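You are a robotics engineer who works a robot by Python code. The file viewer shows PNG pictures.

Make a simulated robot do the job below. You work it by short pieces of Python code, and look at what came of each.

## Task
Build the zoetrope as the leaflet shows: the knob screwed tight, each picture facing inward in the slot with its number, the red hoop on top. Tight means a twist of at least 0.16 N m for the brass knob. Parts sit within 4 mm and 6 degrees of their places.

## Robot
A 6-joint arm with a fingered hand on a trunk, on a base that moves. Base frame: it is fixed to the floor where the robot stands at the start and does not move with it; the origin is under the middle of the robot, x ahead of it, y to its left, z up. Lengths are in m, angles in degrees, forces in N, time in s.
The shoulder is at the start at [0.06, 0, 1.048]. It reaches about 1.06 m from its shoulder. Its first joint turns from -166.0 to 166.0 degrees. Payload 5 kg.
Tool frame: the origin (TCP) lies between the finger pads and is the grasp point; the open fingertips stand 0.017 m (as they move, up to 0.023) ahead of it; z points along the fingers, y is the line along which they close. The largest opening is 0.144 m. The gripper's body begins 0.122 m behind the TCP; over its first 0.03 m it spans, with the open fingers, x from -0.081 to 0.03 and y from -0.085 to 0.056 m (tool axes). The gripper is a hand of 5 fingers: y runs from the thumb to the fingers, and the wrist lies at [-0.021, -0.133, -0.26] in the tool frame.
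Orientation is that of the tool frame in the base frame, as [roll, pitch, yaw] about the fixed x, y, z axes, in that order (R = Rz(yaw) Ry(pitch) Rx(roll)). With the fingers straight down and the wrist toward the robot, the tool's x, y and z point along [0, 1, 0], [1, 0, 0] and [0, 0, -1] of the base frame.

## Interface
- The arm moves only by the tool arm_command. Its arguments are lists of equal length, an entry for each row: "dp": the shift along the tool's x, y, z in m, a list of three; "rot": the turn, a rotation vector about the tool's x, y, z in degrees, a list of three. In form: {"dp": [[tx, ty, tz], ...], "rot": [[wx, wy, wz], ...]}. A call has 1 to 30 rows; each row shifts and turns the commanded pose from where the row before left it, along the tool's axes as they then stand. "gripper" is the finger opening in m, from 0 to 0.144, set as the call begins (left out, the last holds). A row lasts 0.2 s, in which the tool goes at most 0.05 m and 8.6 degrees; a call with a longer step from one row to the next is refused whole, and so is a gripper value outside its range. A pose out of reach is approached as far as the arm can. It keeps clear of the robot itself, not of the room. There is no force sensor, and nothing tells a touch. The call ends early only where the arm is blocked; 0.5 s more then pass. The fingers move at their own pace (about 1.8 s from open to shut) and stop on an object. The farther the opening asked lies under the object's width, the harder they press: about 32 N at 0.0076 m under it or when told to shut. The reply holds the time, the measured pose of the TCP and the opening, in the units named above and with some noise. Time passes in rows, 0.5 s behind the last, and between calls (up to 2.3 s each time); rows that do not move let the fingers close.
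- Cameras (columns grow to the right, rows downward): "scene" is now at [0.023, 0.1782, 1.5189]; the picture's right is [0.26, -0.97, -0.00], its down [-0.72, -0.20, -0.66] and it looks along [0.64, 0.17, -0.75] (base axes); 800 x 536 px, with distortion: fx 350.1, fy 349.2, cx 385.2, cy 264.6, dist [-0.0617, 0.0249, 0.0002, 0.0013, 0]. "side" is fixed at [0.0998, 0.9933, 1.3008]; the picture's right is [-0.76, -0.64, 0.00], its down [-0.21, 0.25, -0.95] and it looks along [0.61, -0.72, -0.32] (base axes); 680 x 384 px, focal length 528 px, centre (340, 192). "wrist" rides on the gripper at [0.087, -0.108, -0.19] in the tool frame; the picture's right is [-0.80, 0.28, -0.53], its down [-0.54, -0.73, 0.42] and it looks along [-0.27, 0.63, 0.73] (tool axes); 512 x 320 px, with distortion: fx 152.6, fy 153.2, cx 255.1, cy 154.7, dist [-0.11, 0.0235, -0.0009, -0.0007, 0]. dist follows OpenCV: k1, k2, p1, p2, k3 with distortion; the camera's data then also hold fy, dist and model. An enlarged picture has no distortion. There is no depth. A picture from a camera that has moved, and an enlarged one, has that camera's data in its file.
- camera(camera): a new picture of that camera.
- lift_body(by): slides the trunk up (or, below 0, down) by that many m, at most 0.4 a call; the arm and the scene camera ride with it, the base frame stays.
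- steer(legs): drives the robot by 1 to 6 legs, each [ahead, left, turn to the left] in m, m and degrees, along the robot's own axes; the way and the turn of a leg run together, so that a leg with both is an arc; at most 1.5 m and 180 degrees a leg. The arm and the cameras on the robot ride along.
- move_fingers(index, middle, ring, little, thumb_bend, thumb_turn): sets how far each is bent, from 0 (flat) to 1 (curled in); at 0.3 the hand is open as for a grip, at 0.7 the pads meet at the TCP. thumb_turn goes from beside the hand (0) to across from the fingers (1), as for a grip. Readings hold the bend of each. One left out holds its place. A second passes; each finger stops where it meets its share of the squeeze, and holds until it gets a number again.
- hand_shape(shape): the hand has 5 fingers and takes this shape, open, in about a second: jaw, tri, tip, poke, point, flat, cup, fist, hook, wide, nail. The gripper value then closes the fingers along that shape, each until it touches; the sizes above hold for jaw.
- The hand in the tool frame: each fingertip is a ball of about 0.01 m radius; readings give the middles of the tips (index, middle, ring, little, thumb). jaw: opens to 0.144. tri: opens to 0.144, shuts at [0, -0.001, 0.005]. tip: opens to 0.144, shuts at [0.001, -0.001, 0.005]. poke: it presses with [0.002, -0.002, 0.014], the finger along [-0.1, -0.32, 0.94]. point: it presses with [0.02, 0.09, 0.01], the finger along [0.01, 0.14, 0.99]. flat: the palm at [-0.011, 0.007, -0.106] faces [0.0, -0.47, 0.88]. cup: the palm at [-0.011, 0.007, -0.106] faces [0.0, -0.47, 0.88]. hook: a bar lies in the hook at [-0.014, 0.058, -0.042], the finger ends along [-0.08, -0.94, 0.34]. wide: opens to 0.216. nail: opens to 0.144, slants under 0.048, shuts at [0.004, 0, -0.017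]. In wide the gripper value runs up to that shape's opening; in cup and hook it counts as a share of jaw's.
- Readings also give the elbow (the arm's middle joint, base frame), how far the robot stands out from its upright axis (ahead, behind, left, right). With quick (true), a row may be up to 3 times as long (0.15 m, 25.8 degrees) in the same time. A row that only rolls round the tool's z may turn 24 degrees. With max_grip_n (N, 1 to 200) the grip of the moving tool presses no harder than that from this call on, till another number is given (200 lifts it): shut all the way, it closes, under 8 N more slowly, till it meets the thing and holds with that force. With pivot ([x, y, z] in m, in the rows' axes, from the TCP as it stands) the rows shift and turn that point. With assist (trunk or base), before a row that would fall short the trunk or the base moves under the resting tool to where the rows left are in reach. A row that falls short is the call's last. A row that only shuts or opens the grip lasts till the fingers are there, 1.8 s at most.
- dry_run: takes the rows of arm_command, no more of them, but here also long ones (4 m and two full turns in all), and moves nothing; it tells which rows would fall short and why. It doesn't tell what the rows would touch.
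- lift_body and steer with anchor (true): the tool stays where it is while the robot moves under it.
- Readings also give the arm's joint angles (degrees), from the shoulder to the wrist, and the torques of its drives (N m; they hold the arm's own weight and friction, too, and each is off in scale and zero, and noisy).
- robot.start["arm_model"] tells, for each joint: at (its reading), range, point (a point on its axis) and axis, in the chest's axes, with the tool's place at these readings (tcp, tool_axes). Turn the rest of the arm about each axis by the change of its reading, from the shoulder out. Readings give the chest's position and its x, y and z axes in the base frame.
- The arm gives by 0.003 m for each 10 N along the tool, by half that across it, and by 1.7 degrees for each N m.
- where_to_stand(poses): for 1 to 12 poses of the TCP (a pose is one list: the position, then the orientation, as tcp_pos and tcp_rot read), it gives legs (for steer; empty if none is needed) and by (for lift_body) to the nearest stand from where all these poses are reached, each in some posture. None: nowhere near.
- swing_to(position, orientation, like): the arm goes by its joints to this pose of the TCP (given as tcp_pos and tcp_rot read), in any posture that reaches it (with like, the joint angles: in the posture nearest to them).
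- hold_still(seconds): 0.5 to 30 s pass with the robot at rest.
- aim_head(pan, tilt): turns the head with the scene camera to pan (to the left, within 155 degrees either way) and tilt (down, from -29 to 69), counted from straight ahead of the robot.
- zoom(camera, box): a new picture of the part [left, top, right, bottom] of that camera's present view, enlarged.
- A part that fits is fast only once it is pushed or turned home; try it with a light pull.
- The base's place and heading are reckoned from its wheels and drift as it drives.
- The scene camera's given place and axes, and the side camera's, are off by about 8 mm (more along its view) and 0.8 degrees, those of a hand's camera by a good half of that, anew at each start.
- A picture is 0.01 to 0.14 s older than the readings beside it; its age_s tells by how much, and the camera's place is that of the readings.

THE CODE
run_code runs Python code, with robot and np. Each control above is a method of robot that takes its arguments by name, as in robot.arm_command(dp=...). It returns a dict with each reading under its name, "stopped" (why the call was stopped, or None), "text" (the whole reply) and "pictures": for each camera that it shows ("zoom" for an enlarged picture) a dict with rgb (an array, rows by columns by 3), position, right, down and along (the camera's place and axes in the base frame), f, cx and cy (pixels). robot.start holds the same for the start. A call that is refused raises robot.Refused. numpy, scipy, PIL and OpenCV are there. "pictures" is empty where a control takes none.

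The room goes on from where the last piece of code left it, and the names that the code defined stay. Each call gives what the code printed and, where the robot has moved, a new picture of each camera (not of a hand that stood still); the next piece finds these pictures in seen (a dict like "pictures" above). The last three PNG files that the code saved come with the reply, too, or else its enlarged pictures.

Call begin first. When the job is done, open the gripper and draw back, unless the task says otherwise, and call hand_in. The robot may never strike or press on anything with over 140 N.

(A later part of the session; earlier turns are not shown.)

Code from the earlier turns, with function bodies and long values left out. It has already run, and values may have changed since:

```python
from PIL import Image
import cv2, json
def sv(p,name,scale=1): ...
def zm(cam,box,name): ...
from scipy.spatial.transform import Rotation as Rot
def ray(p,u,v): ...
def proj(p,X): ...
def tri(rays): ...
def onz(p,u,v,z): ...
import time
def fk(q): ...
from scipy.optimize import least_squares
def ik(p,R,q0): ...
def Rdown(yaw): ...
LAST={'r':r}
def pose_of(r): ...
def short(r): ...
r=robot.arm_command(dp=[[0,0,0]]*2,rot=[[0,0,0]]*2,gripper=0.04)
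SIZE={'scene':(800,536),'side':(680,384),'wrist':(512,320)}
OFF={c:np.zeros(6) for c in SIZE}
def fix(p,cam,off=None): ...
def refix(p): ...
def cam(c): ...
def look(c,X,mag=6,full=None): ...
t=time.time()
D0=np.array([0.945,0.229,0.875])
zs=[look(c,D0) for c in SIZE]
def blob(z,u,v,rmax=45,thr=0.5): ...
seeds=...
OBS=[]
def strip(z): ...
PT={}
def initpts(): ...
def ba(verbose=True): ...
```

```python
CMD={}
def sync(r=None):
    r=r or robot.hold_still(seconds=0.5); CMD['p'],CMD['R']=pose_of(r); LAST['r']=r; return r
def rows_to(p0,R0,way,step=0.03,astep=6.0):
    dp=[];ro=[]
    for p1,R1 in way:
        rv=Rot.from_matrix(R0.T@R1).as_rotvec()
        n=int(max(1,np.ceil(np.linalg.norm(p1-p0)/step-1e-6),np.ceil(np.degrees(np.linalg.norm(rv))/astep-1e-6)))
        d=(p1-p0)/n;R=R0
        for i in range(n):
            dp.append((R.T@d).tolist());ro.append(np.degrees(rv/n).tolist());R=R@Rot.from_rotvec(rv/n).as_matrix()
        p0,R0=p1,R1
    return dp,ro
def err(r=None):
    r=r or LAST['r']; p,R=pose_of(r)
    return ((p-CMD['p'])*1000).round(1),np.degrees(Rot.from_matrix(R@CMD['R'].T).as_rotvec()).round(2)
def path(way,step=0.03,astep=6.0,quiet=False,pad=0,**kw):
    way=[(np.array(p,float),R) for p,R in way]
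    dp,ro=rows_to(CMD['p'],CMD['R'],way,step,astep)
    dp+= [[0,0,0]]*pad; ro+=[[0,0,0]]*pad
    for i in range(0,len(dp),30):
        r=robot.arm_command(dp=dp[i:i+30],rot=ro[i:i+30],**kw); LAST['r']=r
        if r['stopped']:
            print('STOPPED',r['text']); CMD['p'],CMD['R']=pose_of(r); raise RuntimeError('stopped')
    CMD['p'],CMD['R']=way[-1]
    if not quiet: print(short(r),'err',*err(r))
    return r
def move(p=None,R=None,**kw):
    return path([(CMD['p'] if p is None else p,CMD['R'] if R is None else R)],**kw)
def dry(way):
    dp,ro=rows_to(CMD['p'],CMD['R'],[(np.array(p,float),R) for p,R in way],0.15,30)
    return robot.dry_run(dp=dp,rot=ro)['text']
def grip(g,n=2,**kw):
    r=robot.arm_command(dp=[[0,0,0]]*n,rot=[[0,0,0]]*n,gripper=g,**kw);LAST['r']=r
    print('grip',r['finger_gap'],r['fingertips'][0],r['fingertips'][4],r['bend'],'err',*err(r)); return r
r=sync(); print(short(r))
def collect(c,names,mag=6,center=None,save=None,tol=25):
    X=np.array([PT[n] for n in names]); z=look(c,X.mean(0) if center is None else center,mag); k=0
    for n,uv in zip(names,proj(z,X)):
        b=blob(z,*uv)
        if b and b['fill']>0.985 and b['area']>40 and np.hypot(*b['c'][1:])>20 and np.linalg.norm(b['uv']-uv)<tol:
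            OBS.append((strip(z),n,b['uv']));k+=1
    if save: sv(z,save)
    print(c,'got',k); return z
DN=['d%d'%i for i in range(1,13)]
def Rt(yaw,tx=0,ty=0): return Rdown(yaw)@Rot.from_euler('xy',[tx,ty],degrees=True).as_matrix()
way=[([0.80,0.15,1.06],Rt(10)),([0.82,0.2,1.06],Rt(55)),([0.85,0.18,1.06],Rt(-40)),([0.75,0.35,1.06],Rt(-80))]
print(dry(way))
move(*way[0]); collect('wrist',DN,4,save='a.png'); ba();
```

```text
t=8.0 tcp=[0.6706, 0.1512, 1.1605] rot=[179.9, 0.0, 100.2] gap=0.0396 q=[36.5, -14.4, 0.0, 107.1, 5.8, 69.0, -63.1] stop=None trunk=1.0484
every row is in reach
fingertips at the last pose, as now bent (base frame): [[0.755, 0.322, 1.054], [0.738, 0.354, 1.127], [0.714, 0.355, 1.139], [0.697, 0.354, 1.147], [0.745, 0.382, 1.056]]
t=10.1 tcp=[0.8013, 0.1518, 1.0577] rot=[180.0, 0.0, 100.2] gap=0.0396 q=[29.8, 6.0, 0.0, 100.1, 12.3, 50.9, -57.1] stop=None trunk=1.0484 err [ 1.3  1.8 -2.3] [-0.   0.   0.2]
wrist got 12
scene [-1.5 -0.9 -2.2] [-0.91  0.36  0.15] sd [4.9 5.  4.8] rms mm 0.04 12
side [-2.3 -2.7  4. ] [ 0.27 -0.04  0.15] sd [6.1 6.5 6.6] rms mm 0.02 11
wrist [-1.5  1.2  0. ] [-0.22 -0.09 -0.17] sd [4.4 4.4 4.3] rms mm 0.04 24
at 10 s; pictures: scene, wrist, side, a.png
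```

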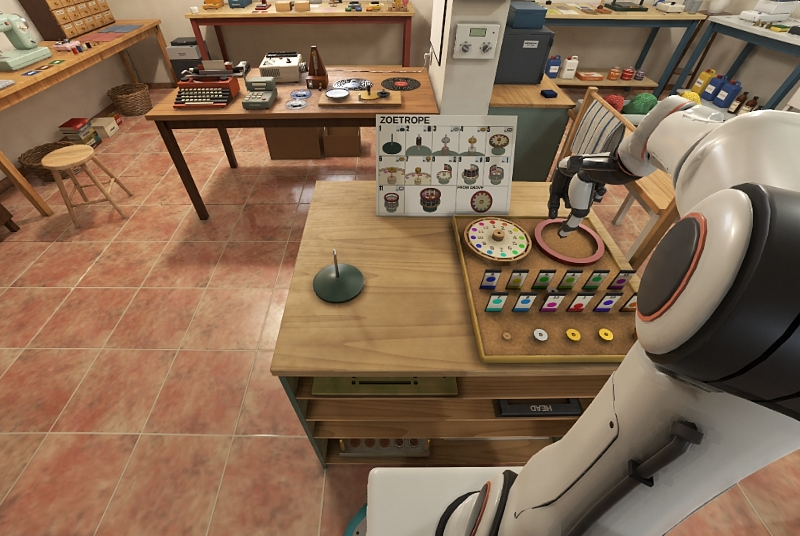

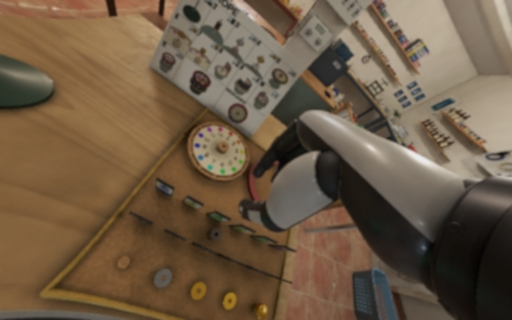

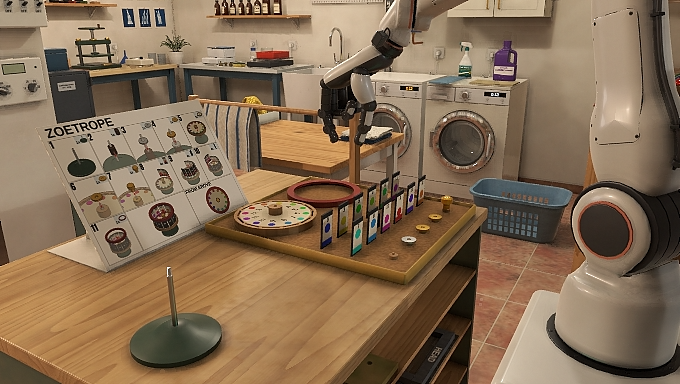

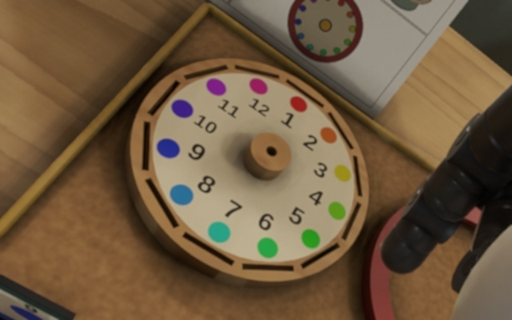

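```python
def still(s=0.5,quiet=False):
    r=robot.hold_still(seconds=s);LAST['r']=r
    if not quiet: print('still',r['tcp_pos'],r['tcp_rot'],'err',*err(r))
    return r
still();still()
OBS=OBS[:-12]
collect('wrist',DN,4)
way=[([0.86,0.15,1.06],Rt(55)),([0.88,0.18,1.08],Rt(25,20,0)),([0.80,0.15,1.08],Rt(10,-20,0)),([0.85,0.18,1.08],Rt(-35,0,15)),([0.80,0.22,1.08],Rt(-30,0,-20)),([0.80,0.25,1.06],Rt(-75))]
print(dry(way))
for i,w in enumerate(way):
    move(*w); still(); collect('wrist',DN,3.5,save='abcabc'[i]+'.png'); 
obs,e=ba();
```

```text
still [0.801, 0.1515, 1.0579] [180.0, 0.0, 100.2] err [ 1.   1.5 -2.1] [-0.   0.   0.2]
still [0.8011, 0.1515, 1.058] [180.0, 0.0, 100.2] err [ 1.1  1.5 -2. ] [-0.   0.   0.2]
wrist got 12
every row is in reach
fingertips at the last pose, as now bent (base frame): [[0.808, 0.222, 1.053], [0.787, 0.253, 1.126], [0.764, 0.252, 1.137], [0.747, 0.249, 1.147], [0.792, 0.281, 1.055]]
t=13.2 tcp=[0.8593, 0.1505, 1.06] rot=[-179.7, 0.0, 144.9] gap=0.0396 q=[32.5, 31.0, 0.0, 65.8, 9.5, 91.9, -111.3] stop=None trunk=1.0481 err [-0.7  0.5  0. ] [-0.25  0.17 -0.1 ]
still [0.8594, 0.1505, 1.0597] [-179.8, -0.1, 144.9] err [-0.6  0.5 -0.3] [-0.11  0.2  -0.1 ]
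wrist got 10
t=15.3 tcp=[0.8816, 0.1795, 1.079] rot=[-159.9, -0.1, 114.8] gap=0.0396 q=[21.0, 35.9, 0.0, 51.3, -18.4, 94.4, -64.7] stop=None trunk=1.0481 err [ 1.6 -0.5 -1. ] [ 0.05  0.13 -0.2 ]
still [0.8816, 0.1793, 1.0789] [-160.2, 0.1, 114.9] err [ 1.6 -0.7 -1.1] [-0.01 -0.22 -0.1 ]
wrist got 12
t=17.8 tcp=[0.8003, 0.1507, 1.0798] rot=[160.1, 0.1, 99.8] gap=0.0396 q=[35.3, -3.1, 0.0, 116.2, 54.3, 37.6, -90.6] stop=None trunk=1.0472 err [ 0.3  0.7 -0.2] [-0.12  0.08 -0.2 ]
still [0.8006, 0.151, 1.08] [160.4, -0.1, 99.9] err [0.6 1.  0. ] [ 0.03  0.41 -0.1 ]
wrist got 12
t=20.5 tcp=[0.851, 0.1813, 1.0794] rot=[-179.7, -14.9, 54.8] gap=0.0396 q=[20.3, 5.4, 0.0, 99.9, -17.1, 41.4, 23.2] stop=None trunk=1.0472 err [ 1.   1.3 -0.6] [ 0.08  0.29 -0.12]
still [0.8508, 0.1814, 1.0796] [-179.9, -14.8, 55.1] err [ 0.8  1.4 -0.4] [-0.11  0.19  0.13]
wrist got 12
t=22.8 tcp=[0.8004, 0.2213, 1.079] rot=[-180.0, 20.3, 59.9] gap=0.0396 q=[1.1, 9.7, 0.0, 93.9, -62.6, 73.7, 27.3] stop=None trunk=1.0472 err [ 0.4  1.3 -1. ] [-0.26  0.15 -0.1 ]
still [0.8007, 0.2216, 1.0791] [-180.0, 20.3, 59.9] err [ 0.7  1.6 -0.9] [-0.26  0.15 -0.1 ]
wrist got 12
t=25.4 tcp=[0.8009, 0.2515, 1.0583] rot=[179.8, -0.2, 15.2] gap=0.0396 q=[-1.3, 14.6, 0.0, 89.5, -65.4, 91.3, 68.8] stop=None trunk=1.0487 err [ 0.9  1.5 -1.7] [-0.14 -0.25  0.2 ]
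still [0.8008, 0.2514, 1.0585] [179.9, 0.0, 15.3] err [ 0.8  1.4 -1.5] [-0.1  -0.03  0.3 ]
wrist got 0
scene [ -6.2  -3.2 -13.4] [-1.17  0.21 -0.16] sd [3.4 3.7 3.1] rms mm 0.08 12
side [ -3.6  -0.3 -16. ] [ 0.23 -0.18 -0.3 ] sd [3.6 4.3 3.8] rms mm 0.06 11
wrist [ 0.9 -2.9  0.3] [-0.3  -0.35 -0.56] sd [0.4 0.5 0.5] rms mm 0.31 82
at 26 s; pictures: scene, wrist, side, a.png, b.png, c.png
```

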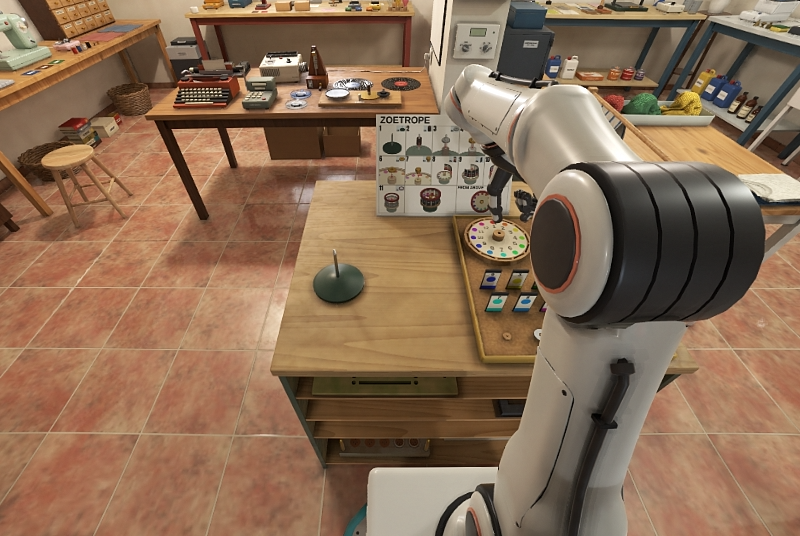

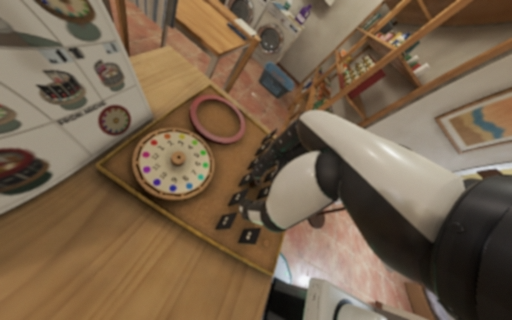

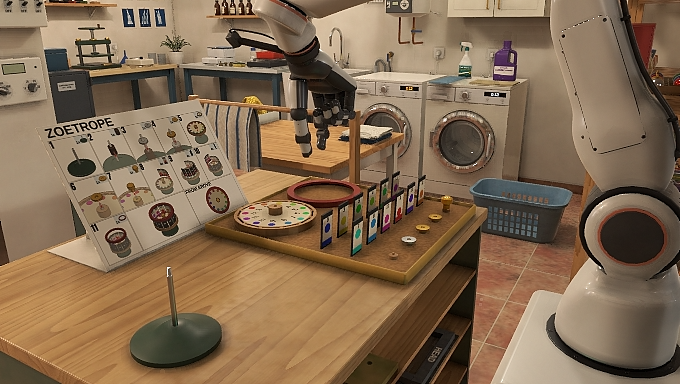

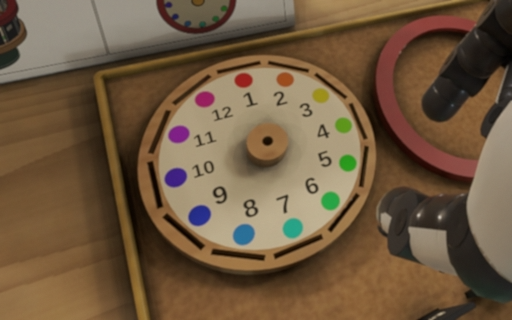

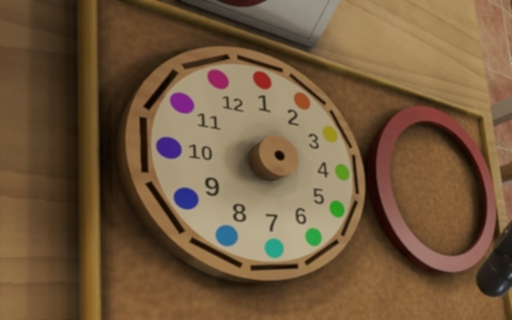

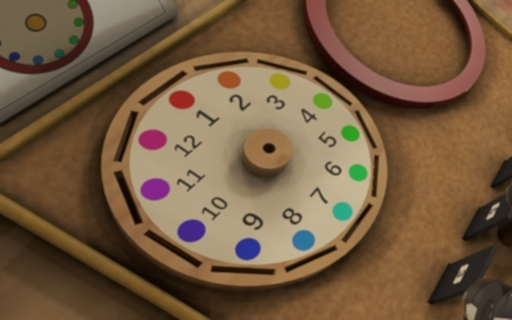

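```python
collect('wrist',DN,3.5); collect('scene',DN,6); collect('side',DN,6); obs,e=ba()
print(np.mean([PT[n] for n in DN],0))
move([0.62,0.0,1.10],Rt(10)); still()
Z={}
Z['s1']=look('scene',[0.64,0.11,0.87],4.5); Z['w1']=look('wrist',[0.64,0.11,0.87],3); Z['d1']=look('side',[0.64,0.11,0.87],6)
for k,n in zip(Z,'abc'): sv(Z[k],n+'.png')
```

```text
wrist got 12
scene got 11
side got 11
scene [ -4.5  -2.8 -10.5] [-1.08  0.19 -0.06] sd [2.7 3.1 2.5] rms mm 0.08 23
side [ -3.7  -1.3 -11.8] [ 0.2  -0.18 -0.17] sd [2.9 3.6 2.9] rms mm 0.03 22
wrist [ 1.2 -1.7  1.5] [-0.21 -0.34 -0.43] sd [0.4 0.4 0.4] rms mm 0.32 94
[0.94455195 0.23272814 0.87219928]
t=29.8 tcp=[0.6215, 0.0022, 1.1013] rot=[179.9, -0.1, 100.0] gap=0.0396 q=[58.9, -5.7, 0.0, 107.1, 15.0, 73.5, -91.4] stop=None trunk=1.0491 err [1.5 2.2 1.3] [ 0.12 -0.08 -0.  ]
still [0.6215, 0.0022, 1.1013] [179.9, -0.1, 100.0] err [1.5 2.2 1.3] [ 0.12 -0.08 -0.  ]
at 30 s; pictures: scene, wrist, side, a.png, b.png, c.png
```

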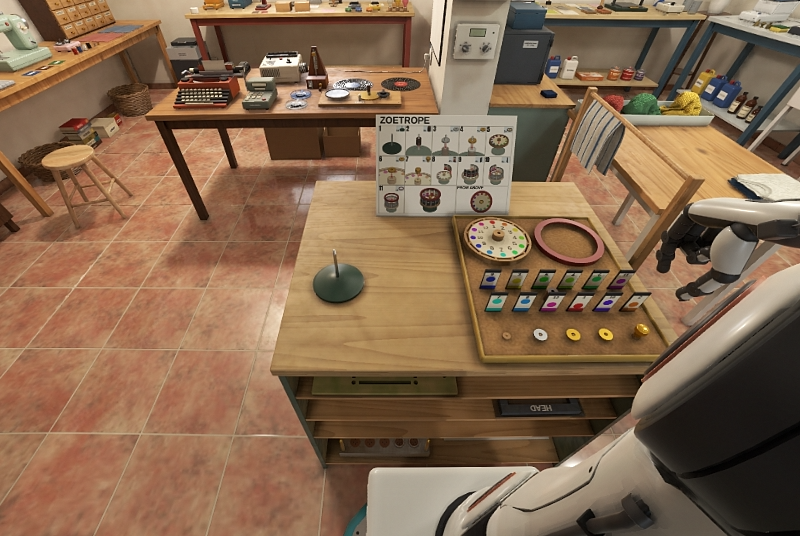

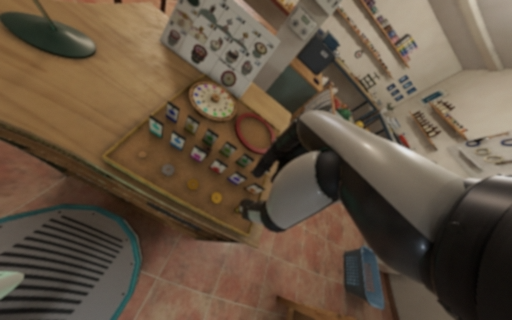

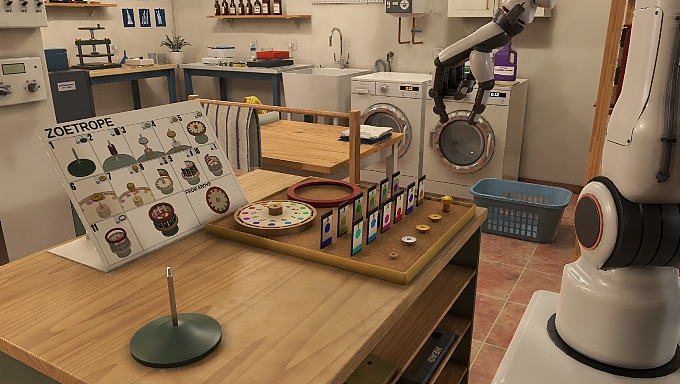

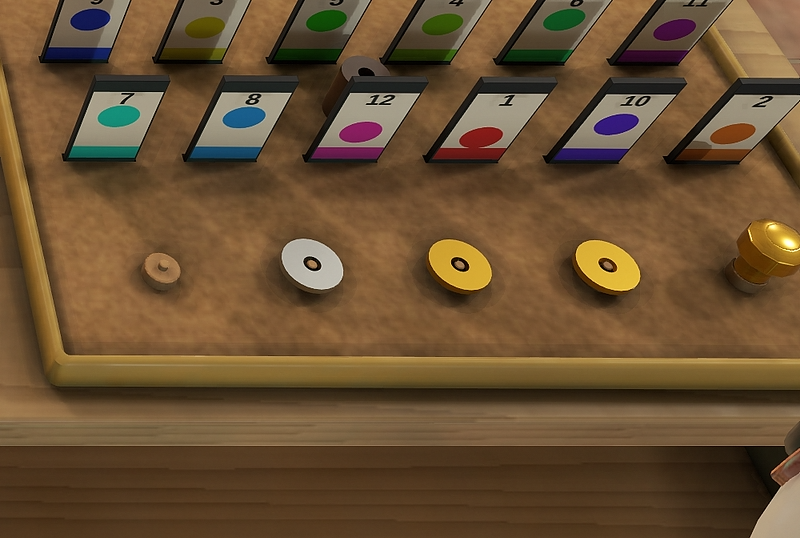

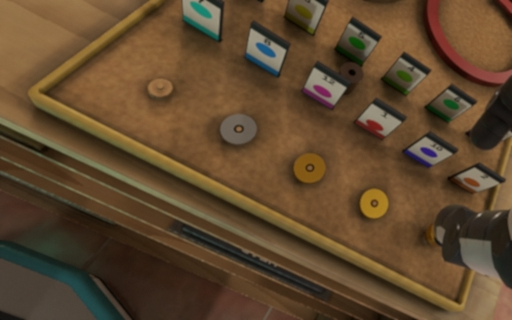

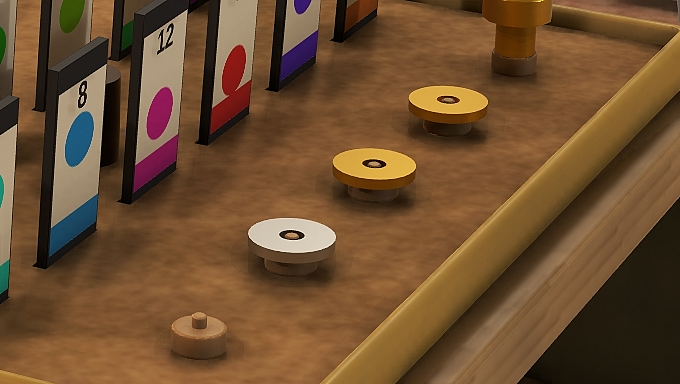

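```python
from scipy import ndimage as ndi
def hole(z,u,v,rx,ry=None):
    ry=ry or rx
    img=np.array(z['rgb']).astype(np.float32); g=img.max(2)
    k=4; x0=int(u-rx*1.8);x1=int(u+rx*1.8)+1;y0=int(v-ry*1.8);y1=int(v+ry*1.8)+1
    if x0<0 or y0<0 or x1>g.shape[1] or y1>g.shape[0]: return None
    s=cv2.resize(g[y0:y1,x0:x1],None,fx=k,fy=k,interpolation=cv2.INTER_CUBIC)
    yy,xx=np.mgrid[:s.shape[0],:s.shape[1]]; X=(xx+.5)/k-.5+x0;Y=(yy+.5)/k-.5+y0
    rr=np.hypot((X-u)/rx,(Y-v)/ry)
    bg=np.median(s[(rr>1.4)&(rr<1.8)]); dk=np.percentile(s[rr<1.2],5)
    m=(s<(bg+dk)/2)&(rr<1.6); l,n=ndi.label(m)
    if n==0: return None
    sz=ndi.sum(m,l,range(1,n+1)); m=np.isin(l,[i+1 for i in range(n) if sz[i]>0.2*sz.max()])
    pts=np.stack([xx[m],yy[m]],1).astype(np.int32); h=np.zeros(m.shape,'uint8'); cv2.fillConvexPoly(h,cv2.convexHull(pts),1); h=h>0
    return np.array([X[h].mean(),Y[h].mean()])
def add(z,n,uv):
    if uv is not None: OBS.append((strip(z),n,np.array(uv,float)))
for k,L,rr in [('s1',[(312,264),(459,264),(607,265)],(9,8)),('w1',[(238.5,129),(310,168),(374,203)],(4.5,4.5)),('d1',[(292,235),(374,163),(448,99.5)],(13,5))]:
    for n,s in zip(['w0','w1','w2'],L):
        h=hole(Z[k],*s,*rr); print(k,n,h); add(Z[k],n,h)
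for k,L in [('s1',{'c7':(119,116),'c8':(244,117),'c12':(361,132),'c10':(616,124),'c2':(733,133),'c5':(326,20),'c4':(443,24),'c11':(674,29)}),('w1',{'c8':(265,50),'c12':(322,90),'c10':(428,152),'c2':(473,181),'c5':(358,42),'c4':(405,76),'c3':(304,12)}),('d1',{'c8':(80,138),'c12':(160,113)})]:
    for n,s in L.items():
        b=blob(Z[k],*s); print(k,n,None if b is None else (b['uv'].round(1),round(b['fill'],3)))
        if b and b['fill']>0.98: add(Z[k],n,b['uv'])
obs,e=ba()
print({n:PT[n].round(4) for n in PT if n[0]!='d'})
SP=np.array([0.731,0.632,0.92])
Z['s2']=look('scene',SP,6); Z['w2']=look('wrist',SP,4); Z['d2']=look('side',SP,5)
for k,n in zip(['s2','w2','d2'],'abc'): sv(Z[k],n+'.png')
```

```text
s1 w0 [311.88965851 263.28938466]
s1 w1 [459.62135214 263.9688716 ]
s1 w2 [607.26451187 264.65913588]
w1 w0 [238.48440325 128.35216998]
w1 w1 [309.48638371 167.36641315]
w1 w2 [373.86558971 202.92487453]
d1 w0 [291.41155435 234.57946599]
d1 w1 [373.83193277 163.28093965]
d1 w2 [447.82608696  99.29181455]
s1 c7 (array([118.5, 115.8]), np.float64(0.999))
s1 c8 (array([243.5, 117.1]), np.float64(0.999))
s1 c12 (array([360.2, 131.7]), np.float64(0.998))
s1 c10 (array([615.9, 123.9]), np.float64(0.999))
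s1 c2 (array([732.4, 133.4]), np.float64(0.998))
s1 c5 (array([326.1,  20.2]), np.float64(0.999))
s1 c4 (array([442.2,  23.9]), np.float64(0.999))
s1 c11 (array([674.2,  29.4]), np.float64(0.998))
w1 c8 (array([265.2,  49.5]), np.float64(0.994))
w1 c12 (array([322. ,  90.8]), np.float64(0.991))
w1 c10 (array([428.2, 151.9]), np.float64(0.991))
w1 c2 (array([471.3, 181.8]), np.float64(0.985))
w1 c5 (array([356.5,  42.6]), np.float64(0.994))
w1 c4 (array([404.2,  75.8]), np.float64(0.992))
w1 c3 (array([303.2,  11.3]), np.float64(0.994))
d1 c8 (array([ 78.8, 138.5]), np.float64(0.999))
d1 c12 (array([159.2, 112.9]), np.float64(0.999))
scene [-5.5 -2.5 -6.5] [-1.05  0.32 -0.07] sd [2.3 2.2 1.2] rms mm 0.11 32
side [-4.8 -2.2 -9.6] [ 0.18 -0.13 -0.26] sd [2.6 3.3 1.8] rms mm 0.05 27
wrist [ 1.1 -1.6  1.8] [-0.2  -0.33 -0.42] sd [0.4 0.4 0.4] rms mm 0.31 103
{'c8': array([0.6992, 0.1866, 0.8986]), 'c5': array([0.7787, 0.1336, 0.8974]), 'w1': array([0.6467, 0.0772, 0.8693]), 'w0': array([0.6339, 0.1509, 0.8692]), 'c12': array([0.711 , 0.1216, 0.8857]), 'c2': array([ 0.7437, -0.0725,  0.8873]), 'w2': array([0.6593, 0.0035, 0.8694]), 'c4': array([0.7902, 0.0686, 0.8943]), 'c10': array([ 0.7325, -0.008 ,  0.8948])}
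at 30 s; pictures: a.png, b.png, c.png
```

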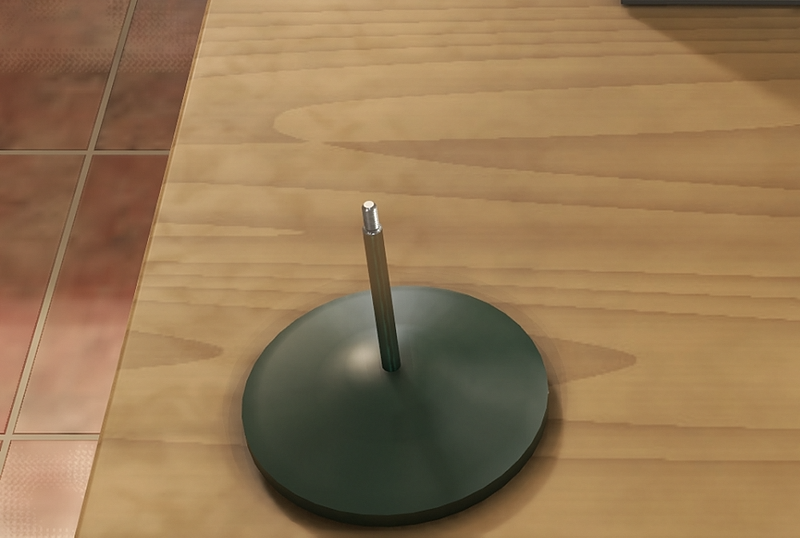

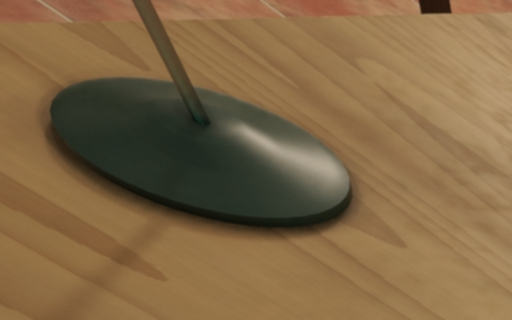

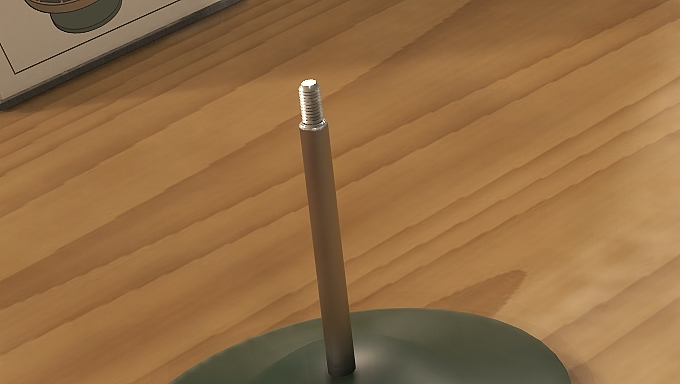

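```python
add(Z['s2'],'sp',(368.3,204)); add(Z['d2'],'sp',(308.5,82.5))
print(tri([ray(refix(Z['s2']),368.3,204),ray(refix(Z['d2']),308.5,82.5)]))
print(dry([([0.66,0.3,1.10],Rt(10)),([0.731,0.632,1.03],Rt(30))]))
path([([0.66,0.3,1.10],Rt(10)),([0.731,0.632,1.03],Rt(30))]); still()
Z['w3']=look('wrist',[0.731,0.632,0.985],4); sv(Z['w3'],'a.png',1.5)
Z['s3']=look('scene',[0.731,0.632,0.985],6); sv(Z['s3'],'b.png')
Z['d3']=look('side',[0.731,0.632,0.995],4); sv(Z['d3'],'c.png')
```

```text
(array([0.72534968, 0.64099071, 0.96134458]), [np.float64(0.00035269955639924053), np.float64(0.00035269955639932667)])
every row is in reach
fingertips at the last pose, as now bent (base frame): [[0.756, 0.648, 1.023], [0.732, 0.62, 1.096], [0.74, 0.598, 1.107], [0.746, 0.582, 1.116], [0.704, 0.618, 1.025]]
t=36.0 tcp=[0.7301, 0.6324, 1.0299] rot=[-179.6, 0.0, 120.1] gap=0.0396 q=[-24.3, 8.8, 0.0, 100.7, -14.8, 39.5, -3.0] stop=None trunk=1.048 err [-0.9  0.4 -0.1] [-0.2   0.35  0.1 ]
still [0.7301, 0.6323, 1.0297] [-179.5, 0.0, 120.1] err [-0.9  0.3 -0.3] [-0.25  0.43  0.1 ]
at 37 s; pictures: scene, wrist, side, a.png, b.png, c.png
```

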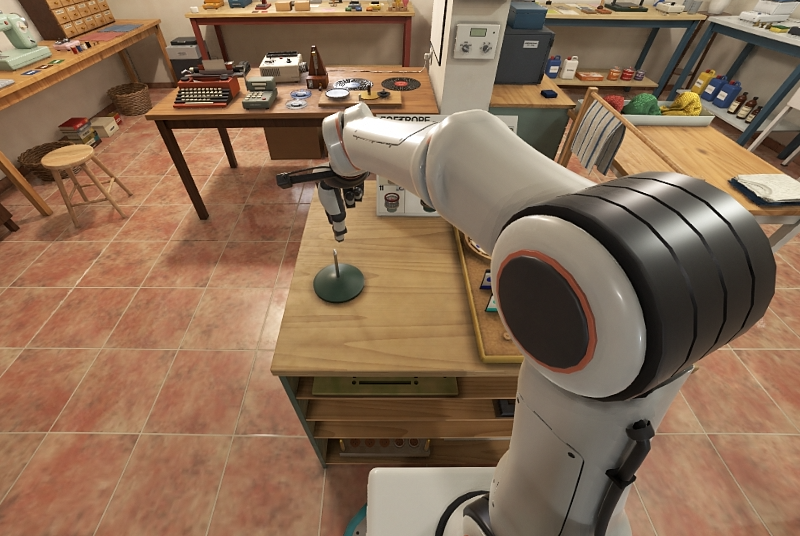

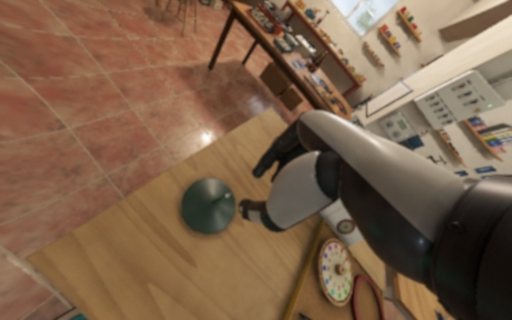

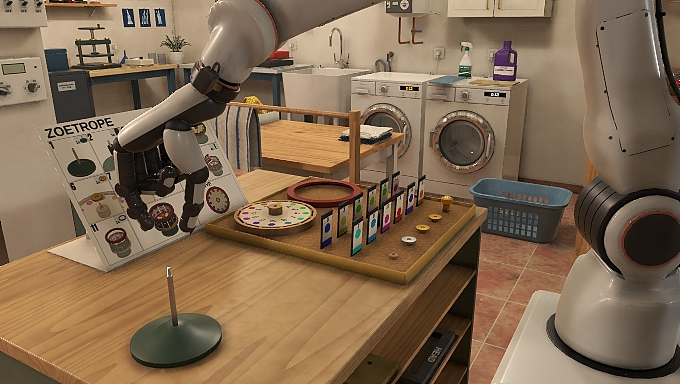

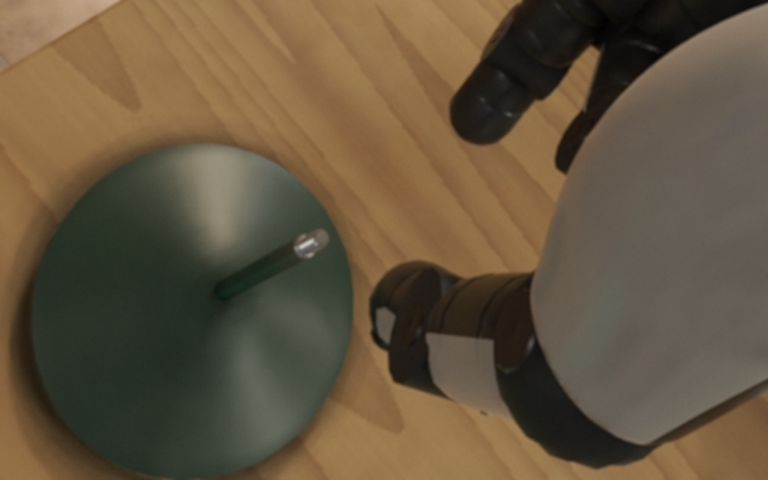

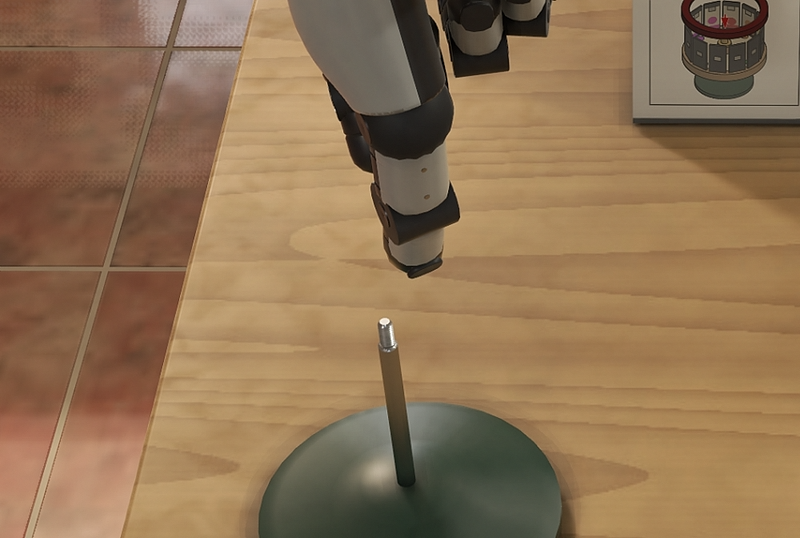

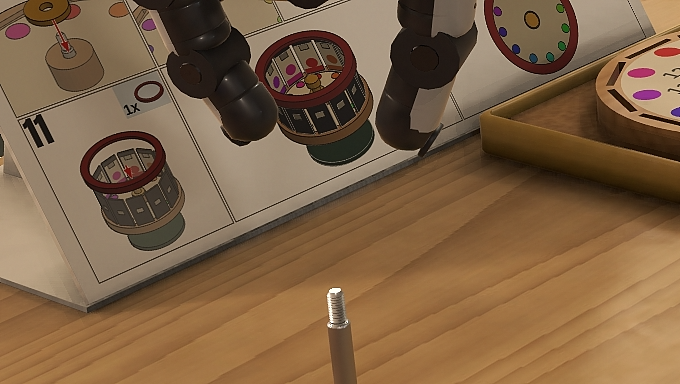

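```python
def circ(c,r,n=48,R=None):
    a=np.linspace(0,2*np.pi,n+1); P=np.stack([r*np.cos(a),r*np.sin(a),0*a],1)
    if R is not None: P=P@R.T
    return P+np.array(c)
def ov(z,curves=(),center=None,half=None,k=1,grid=False):
    z=refix(z); img=np.array(z['rgb']).astype('uint8')
    x0=y0=0
    if center is not None:
        c=proj(z,center)[0] if len(center)==3 else np.array(center)
        hx,hy=(half,half) if np.isscalar(half) else half
        x0=int(round(c[0]-hx));y0=int(round(c[1]-hy))
        img=np.array(Image.fromarray(img).crop((x0,y0,x0+2*hx,y0+2*hy)))
    img=cv2.resize(img,None,fx=k,fy=k,interpolation=cv2.INTER_CUBIC).copy()
    cols=[(255,0,255),(0,255,255),(0,255,0),(255,255,0),(255,80,80)]
    for i,C in enumerate(curves):
        col=cols[i%5]
        if isinstance(C,tuple): C,ci=C; col=cols[ci]
        P=(proj(z,C)-[x0,y0]+.5)*k-.5
        if len(P)==1: cv2.drawMarker(img,tuple(int(round(t)) for t in P[0]),col,cv2.MARKER_CROSS,7,1)
        else: cv2.polylines(img,[np.round(P*16).astype(np.int32)],False,col,1,cv2.LINE_AA,4)
    if grid:
        st=10 if k>=4 else 20 if k>=2 else 50
        for x in range((x0//st+1)*st,x0+int(img.shape[1]/k),st):
            X=int((x-x0+.5)*k); cv2.line(img,(X,0),(X,8),(255,255,255)); cv2.putText(img,str(x),(X-12,20),0,0.35,(255,255,255))
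        for y in range((y0//st+1)*st,y0+int(img.shape[0]/k),st):
            Y=int((y-y0+.5)*k); cv2.line(img,(0,Y),(8,Y),(255,255,255)); cv2.putText(img,str(y),(10,Y+4),0,0.35,(255,255,255))
    return img
def mont(imgs,name,cols=3):
    h=max(i.shape[0] for i in imgs);w=max(i.shape[1] for i in imgs);cols=min(cols,len(imgs));rows=-(-len(imgs)//cols)
    M=np.zeros((rows*h,cols*w,3),'uint8')
    for n,i in enumerate(imgs): M[(n//cols)*h:(n//cols)*h+i.shape[0],(n%cols)*w:(n%cols)*w+i.shape[1]]=i
    Image.fromarray(M).save(name)
collect('wrist',DN,3.5,tol=12)
obs,e=ba(); s=PT['sp']
Z['w3']=look('wrist',s,6)
move([0.74,0.60,1.02],Rt(-30)); still(); Z['w4']=look('wrist',s,6)
move([0.78,0.66,1.02],Rt(75)); still(); Z['w5']=look('wrist',s,6)
mont([ov(Z[k],[circ(s,0.0025)],s,30,6,True) for k in ['w3','w4','w5','s2','d2','s3']],'a.png')
for k in ['w3','w4','w5','s2','d2','s3']: print(k,proj(refix(Z[k]),s))
```

```text
wrist got 12
scene [-1.9  0.2 -5.8] [-0.94  0.15 -0.2 ] sd [2.1 2.  1. ] rms mm 0.13 33
side [-0.7  0.4 -7.8] [ 0.31 -0.33 -0.32] sd [2.3 2.7 1.4] rms mm 0.07 28
wrist [ 1.1 -0.8  3.5] [-0.07 -0.41 -0.59] sd [0.4 0.3 0.2] rms mm 0.39 115
t=39.1 tcp=[0.74, 0.6, 1.0212] rot=[-179.9, 0.0, 60.0] gap=0.0396 q=[-33.8, 17.5, 0.0, 90.9, -61.2, 77.6, 66.9] stop=None trunk=1.048 err [0.  0.  1.2] [0.05 0.09 0.  ]
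still [0.7399, 0.6003, 1.0209] [-180.0, 0.1, 60.0] err [-0.1  0.3  0.9] [-0.09  0.05  0.  ]
t=43.7 tcp=[0.7791, 0.6615, 1.0198] rot=[-179.7, -0.2, 165.2] gap=0.0396 q=[-15.1, 27.2, 0.0, 77.2, 16.6, 64.7, -82.4] stop=None trunk=1.0471 err [-0.9  1.5 -0.2] [-0.24  0.27  0.2 ]
still [0.7791, 0.6612, 1.02] [-179.8, -0.3, 165.1] err [-0.9  1.2  0. ] [-0.12  0.34  0.1 ]
w3 [[260.76167249 152.97038954]]
w4 [[264.48842471 153.55275773]]
w5 [[266.75794632 151.26925092]]
s2 [[368.2476445  203.77917451]]
d2 [[308.70914919  82.72765836]]
s3 [[384.19403043 320.79650766]]
at 44 s; pictures: scene, wrist, side, a.png
```

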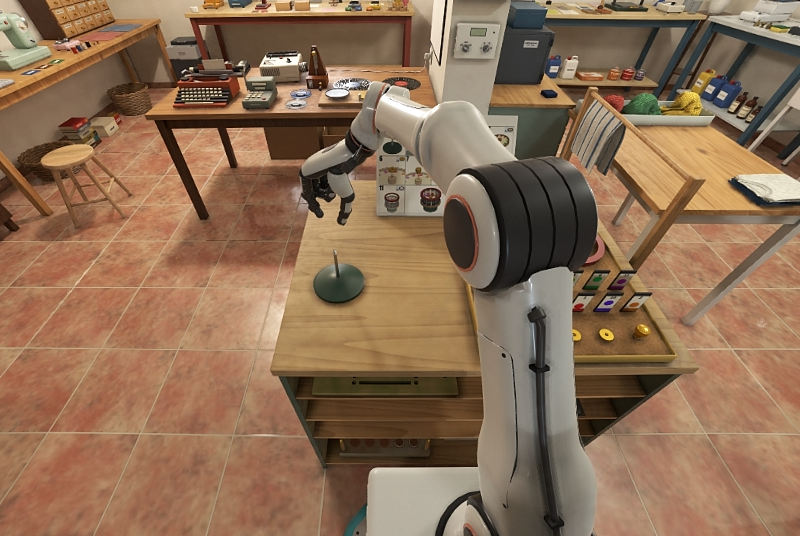

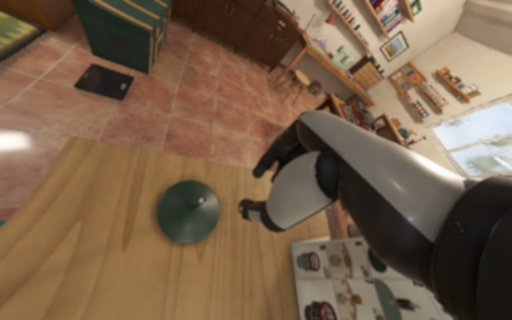

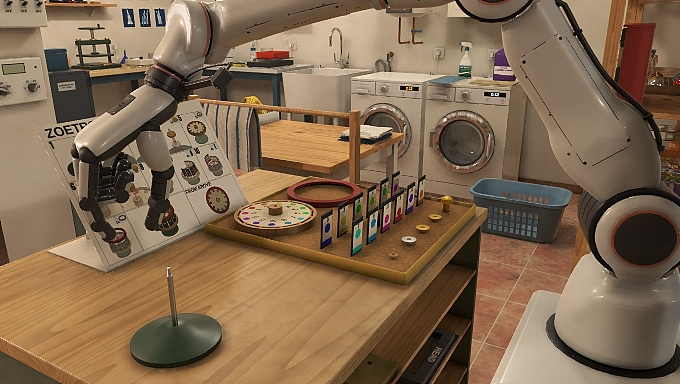

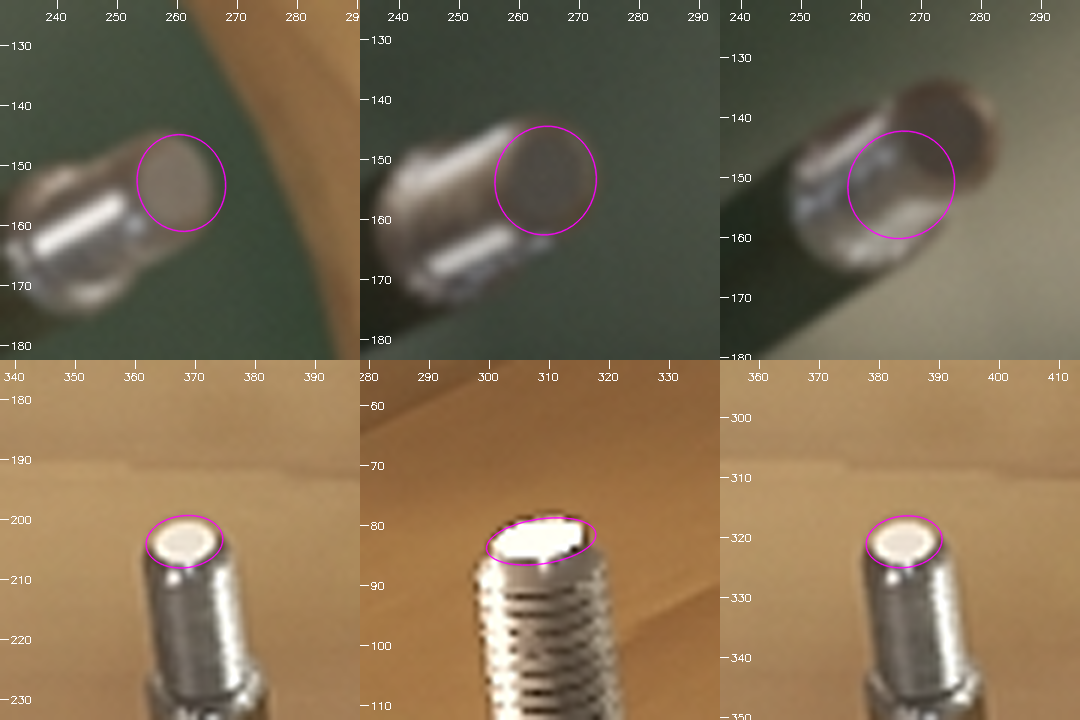

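```python
add(Z['w3'],'sp',(259.3,152.8));add(Z['w4'],'sp',(264,153));add(Z['w5'],'sp',(272.5,142));add(Z['s3'],'sp',(384,320.8))
obs,e=ba(); print(PT['sp'])
def perview():
    d={}
    for o,ee in zip(obs,e): d.setdefault((o[0]['cam'],tuple(o[0]['raw']['position'].round(3)),o[1][0]),[]).append(ee)
    for k,v in d.items(): print(k[0],[float(t) for t in k[1]],k[2],len(v),np.mean(v,0).round(2),np.std(v,0).round(2))
perview()
print(LAST['r']['text'])
```

```text
scene [-2.8 -1.7 -6.7] [-1.03  0.18 -0.16] sd [1.7 1.7 1. ] rms mm 0.13 34
side [-1.9 -0.9 -8.6] [ 0.26 -0.27 -0.33] sd [1.4 2.2 1.2] rms mm 0.06 28
wrist [ 1.  -0.7  3.4] [-0.05 -0.4  -0.59] sd [0.4 0.3 0.2] rms mm 0.41 118
[0.72421212 0.64030341 0.9611468 ]
scene [0.162, 0.416, 1.524] d 12 [ 0.11 -0.03] [0.13 0.12]
side [0.1, 0.993, 1.301] d 22 [-0.01  0.01] [0.07 0.04]
wrist [0.55, 0.219, 1.349] d 12 [0.42 0.33] [0.12 0.14]
wrist [0.679, 0.217, 1.249] d 12 [-0.11 -0.43] [0.1  0.04]
wrist [0.727, 0.112, 1.249] d 10 [0.12 0.6 ] [0.12 0.23]
wrist [0.811, 0.245, 1.295] d 12 [-0.6   0.14] [0.09 0.07]
wrist [0.623, 0.208, 1.222] d 12 [-0.2  -0.08] [0.07 0.04]
wrist [0.782, 0.27, 1.287] d 12 [-0.16  0.69] [0.32 0.23]
wrist [0.781, 0.403, 1.228] d 12 [ 0.21 -0.8 ] [0.16 0.15]
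wrist [0.857, 0.379, 1.248] d 12 [ 0.22 -0.04] [0.18 0.1 ]
scene [0.163, 0.417, 1.524] d 11 [-0.04  0.02] [0.12 0.09]
scene [0.162, 0.416, 1.524] w 3 [-0.04 -0.02] [0.1  0.04]
wrist [0.499, 0.068, 1.291] w 3 [0.02 0.05] [0.05 0.06]
side [0.1, 0.993, 1.301] w 3 [ 0.   -0.01] [0.06 0.02]
scene [0.162, 0.416, 1.524] c 6 [-0.07  0.07] [0.1  0.16]
wrist [0.499, 0.068, 1.291] c 6 [ 0.08 -0.05] [0.07 0.17]
side [0.1, 0.993, 1.301] c 2 [ 0.17 -0.04] [0. 0.]
scene [0.162, 0.416, 1.524] s 1 [-0.22 -0.13] [0. 0.]
side [0.1, 0.993, 1.301] s 1 [-0.03 -0.  ] [0. 0.]
wrist [0.592, 0.653, 1.219] d 12 [ 0.06 -0.29] [0.1  0.05]
wrist [0.592, 0.653, 1.219] s 1 [ 0.38 -0.77] [0. 0.]
wrist [0.689, 0.731, 1.21] s 1 [-0.24  0.11] [0. 0.]
wrist [0.669, 0.579, 1.211] s 1 [-1.25  1.66] [0. 0.]
scene [0.163, 0.418, 1.524] s 1 [-0.12 -0.05] [0. 0.]
time: 44.2
tcp_pos: [0.7791, 0.6612, 1.02]
tcp_rot: [-179.8, -0.3, 165.1]
finger_gap: 0.0396
shape: tip
bend: [0.58, 0.93, 0.95, 0.96, 0.59, 1.0]
fingertips: [[0.0002, 0.0292, 0.0061], [-0.012, -0.0043, -0.0664], [-0.0346, -0.0107, -0.0777], [-0.052, -0.0122, -0.0867], [0.0003, -0.0311, 0.0043]]
joint angles: [-15.1, 27.2, 0.0, 77.3, 16.6, 64.7, -82.3]
joint torques: [0.3, -30.79, 1.59, -14.48, 1.82, -0.4, 0.27]
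elbow: [0.3977, 0.3519, 1.3454]
trunk travel left (down, up): [-0.457, 0.133]
robot x, y, heading: [0.1598, 0.2548, 10.1]
stands out: [0.774, 0.319, 0.354, 0.319]
chest position: [0.162, 0.26, 1.0471]
chest axes: [[0.9844, 0.1761, -0.0013], [-0.1761, 0.9844, -0.001], [0.0011, 0.0012, 1.0]]
head pan, tilt: [0.0, 45.0]
at 44 s; pictures: none, as the robot has not moved
```

```python
def tool2w(P,r=None):
    p,R=pose_of(r or LAST['r']); return np.atleast_2d(P)@R.T+p
def toolgrid(plane):
    L=[]
    for zz in (0,-0.02,-0.04,-0.06):
        L.append((tool2w([[-0.08,0,zz],[0.04,0,zz]] if plane=='x' else [[0,-0.06,zz],[0,0.06,zz]]),1))
    for a in ((-0.06,-0.04,-0.02,0,0.02) if plane=='x' else (-0.04,-0.02,0,0.02,0.04)):
        L.append((tool2w([[a,0,0.02],[a,0,-0.07]] if plane=='x' else [[0,a,0.02],[0,a,-0.07]]),0 if a==0 else 1))
    return L
move([0.70,0.55,1.24],Rt(53)); still()
z=look('side',tool2w([0,0,-0.035])[0],3); a=ov(z,toolgrid('y'),k=1.5)
move([0.70,0.55,1.24],Rt(-36.5)); still()
z=look('side',tool2w([0,0,-0.035])[0],3); b=ov(z,toolgrid('x'),k=1.5)
mont([a],'a.png');mont([b],'b.png')
```

```text
t=46.5 tcp=[0.6996, 0.5515, 1.2393] rot=[-179.9, -0.2, 143.1] gap=0.0394 q=[-11.0, 1.5, 0.0, 79.8, -2.4, 80.0, -57.2] stop=None trunk=1.0464 err [-0.4  1.5 -0.7] [0.04 0.22 0.1 ]
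still [0.6996, 0.5516, 1.2392] [-179.8, -0.3, 143.2] err [-0.4  1.6 -0.8] [0.02 0.36 0.2 ]
t=50.5 tcp=[0.6993, 0.5516, 1.2403] rot=[180.0, 0.0, 53.4] gap=0.0394 q=[-33.5, 10.3, 0.0, 69.4, -73.4, 113.0, 39.0] stop=None trunk=1.0464 err [-0.7  1.6  0.3] [ 0.   0.  -0.1]
still [0.6992, 0.5516, 1.2396] [-179.8, 0.2, 53.5] err [-0.8  1.6 -0.4] [-0.04  0.28 -0.  ]
at 51 s; pictures: scene, wrist, side, a.png, b.png
```

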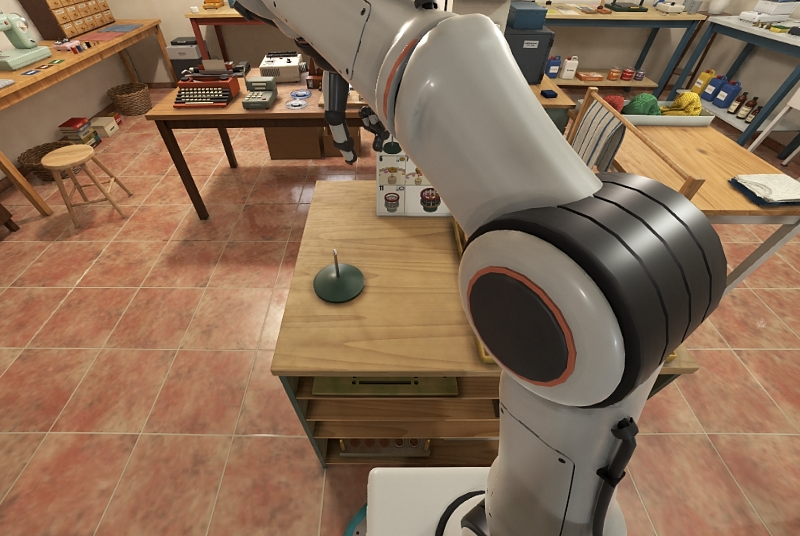

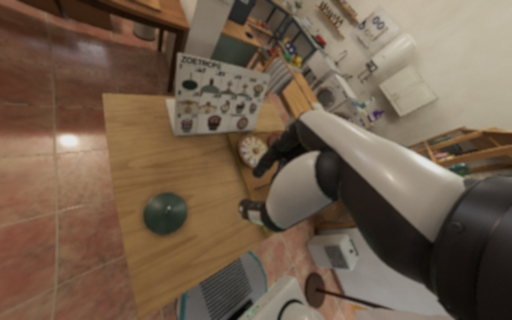

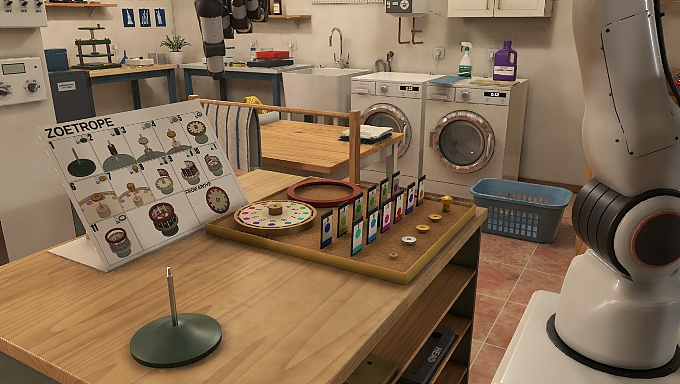

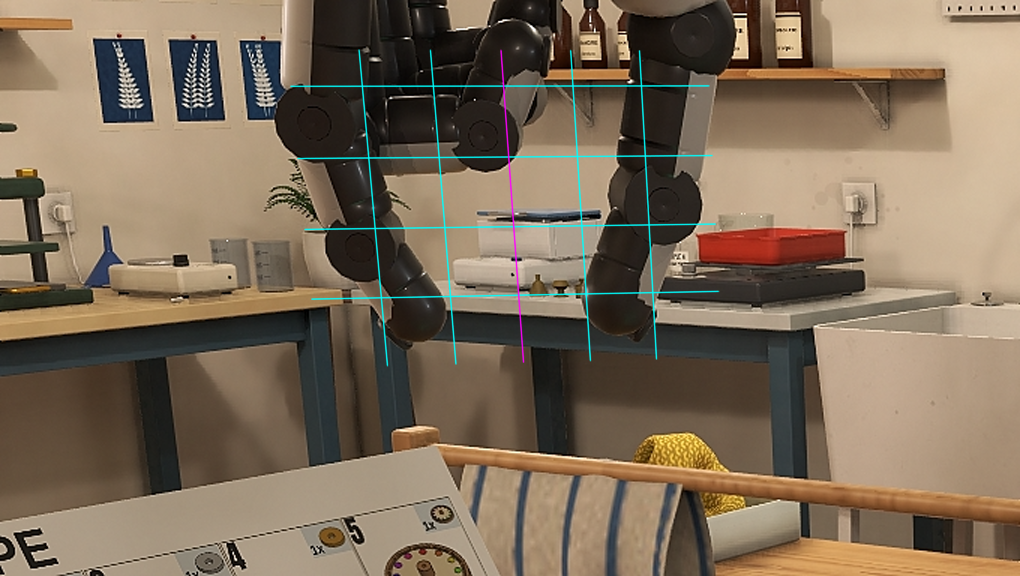

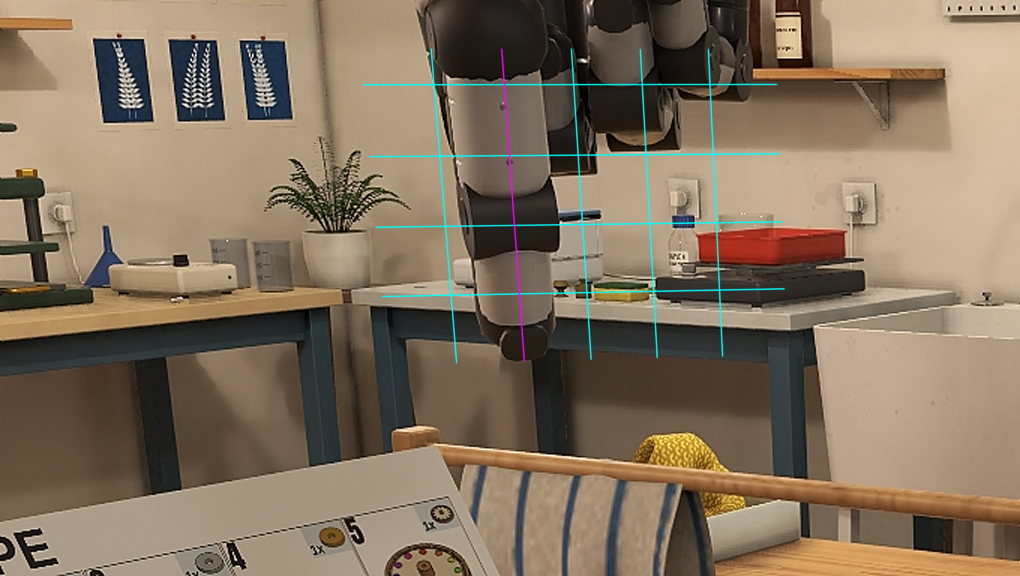

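```python
TH=9.78; F=np.array([np.cos(np.radians(TH)),np.sin(np.radians(TH)),0]); Lf=np.array([-F[1],F[0],0]); UP=np.array([0,0,1.])
path([([0.72,0.35,1.12],Rt(10)),([0.80,0.04,1.02],Rt(10))]); still()
SPC=np.array([0.742,0.135,0.893])
Z['w6']=look('wrist',SPC,4); Z['s6']=look('scene',SPC,6); Z['d6']=look('side',SPC,6)
mont([ov(Z['w6'],k=2,grid=True)],'a.png');mont([ov(Z['s6'],k=1.4,grid=True)],'b.png');mont([ov(Z['d6'],k=1.6,grid=True)],'c.png')
```

```text
t=56.0 tcp=[0.7993, 0.0407, 1.0216] rot=[-179.7, 0.1, 100.0] gap=0.0394 q=[41.0, 14.6, 0.0, 94.8, 18.5, 53.8, -73.1] stop=None trunk=1.0486 err [-0.7  0.7  1.6] [-0.15  0.28 -0.  ]
still [0.7993, 0.0405, 1.0218] [-179.7, 0.1, 100.0] err [-0.7  0.5  1.8] [-0.15  0.28 -0.  ]
at 57 s; pictures: scene, wrist, side, a.png, b.png, c.png
```

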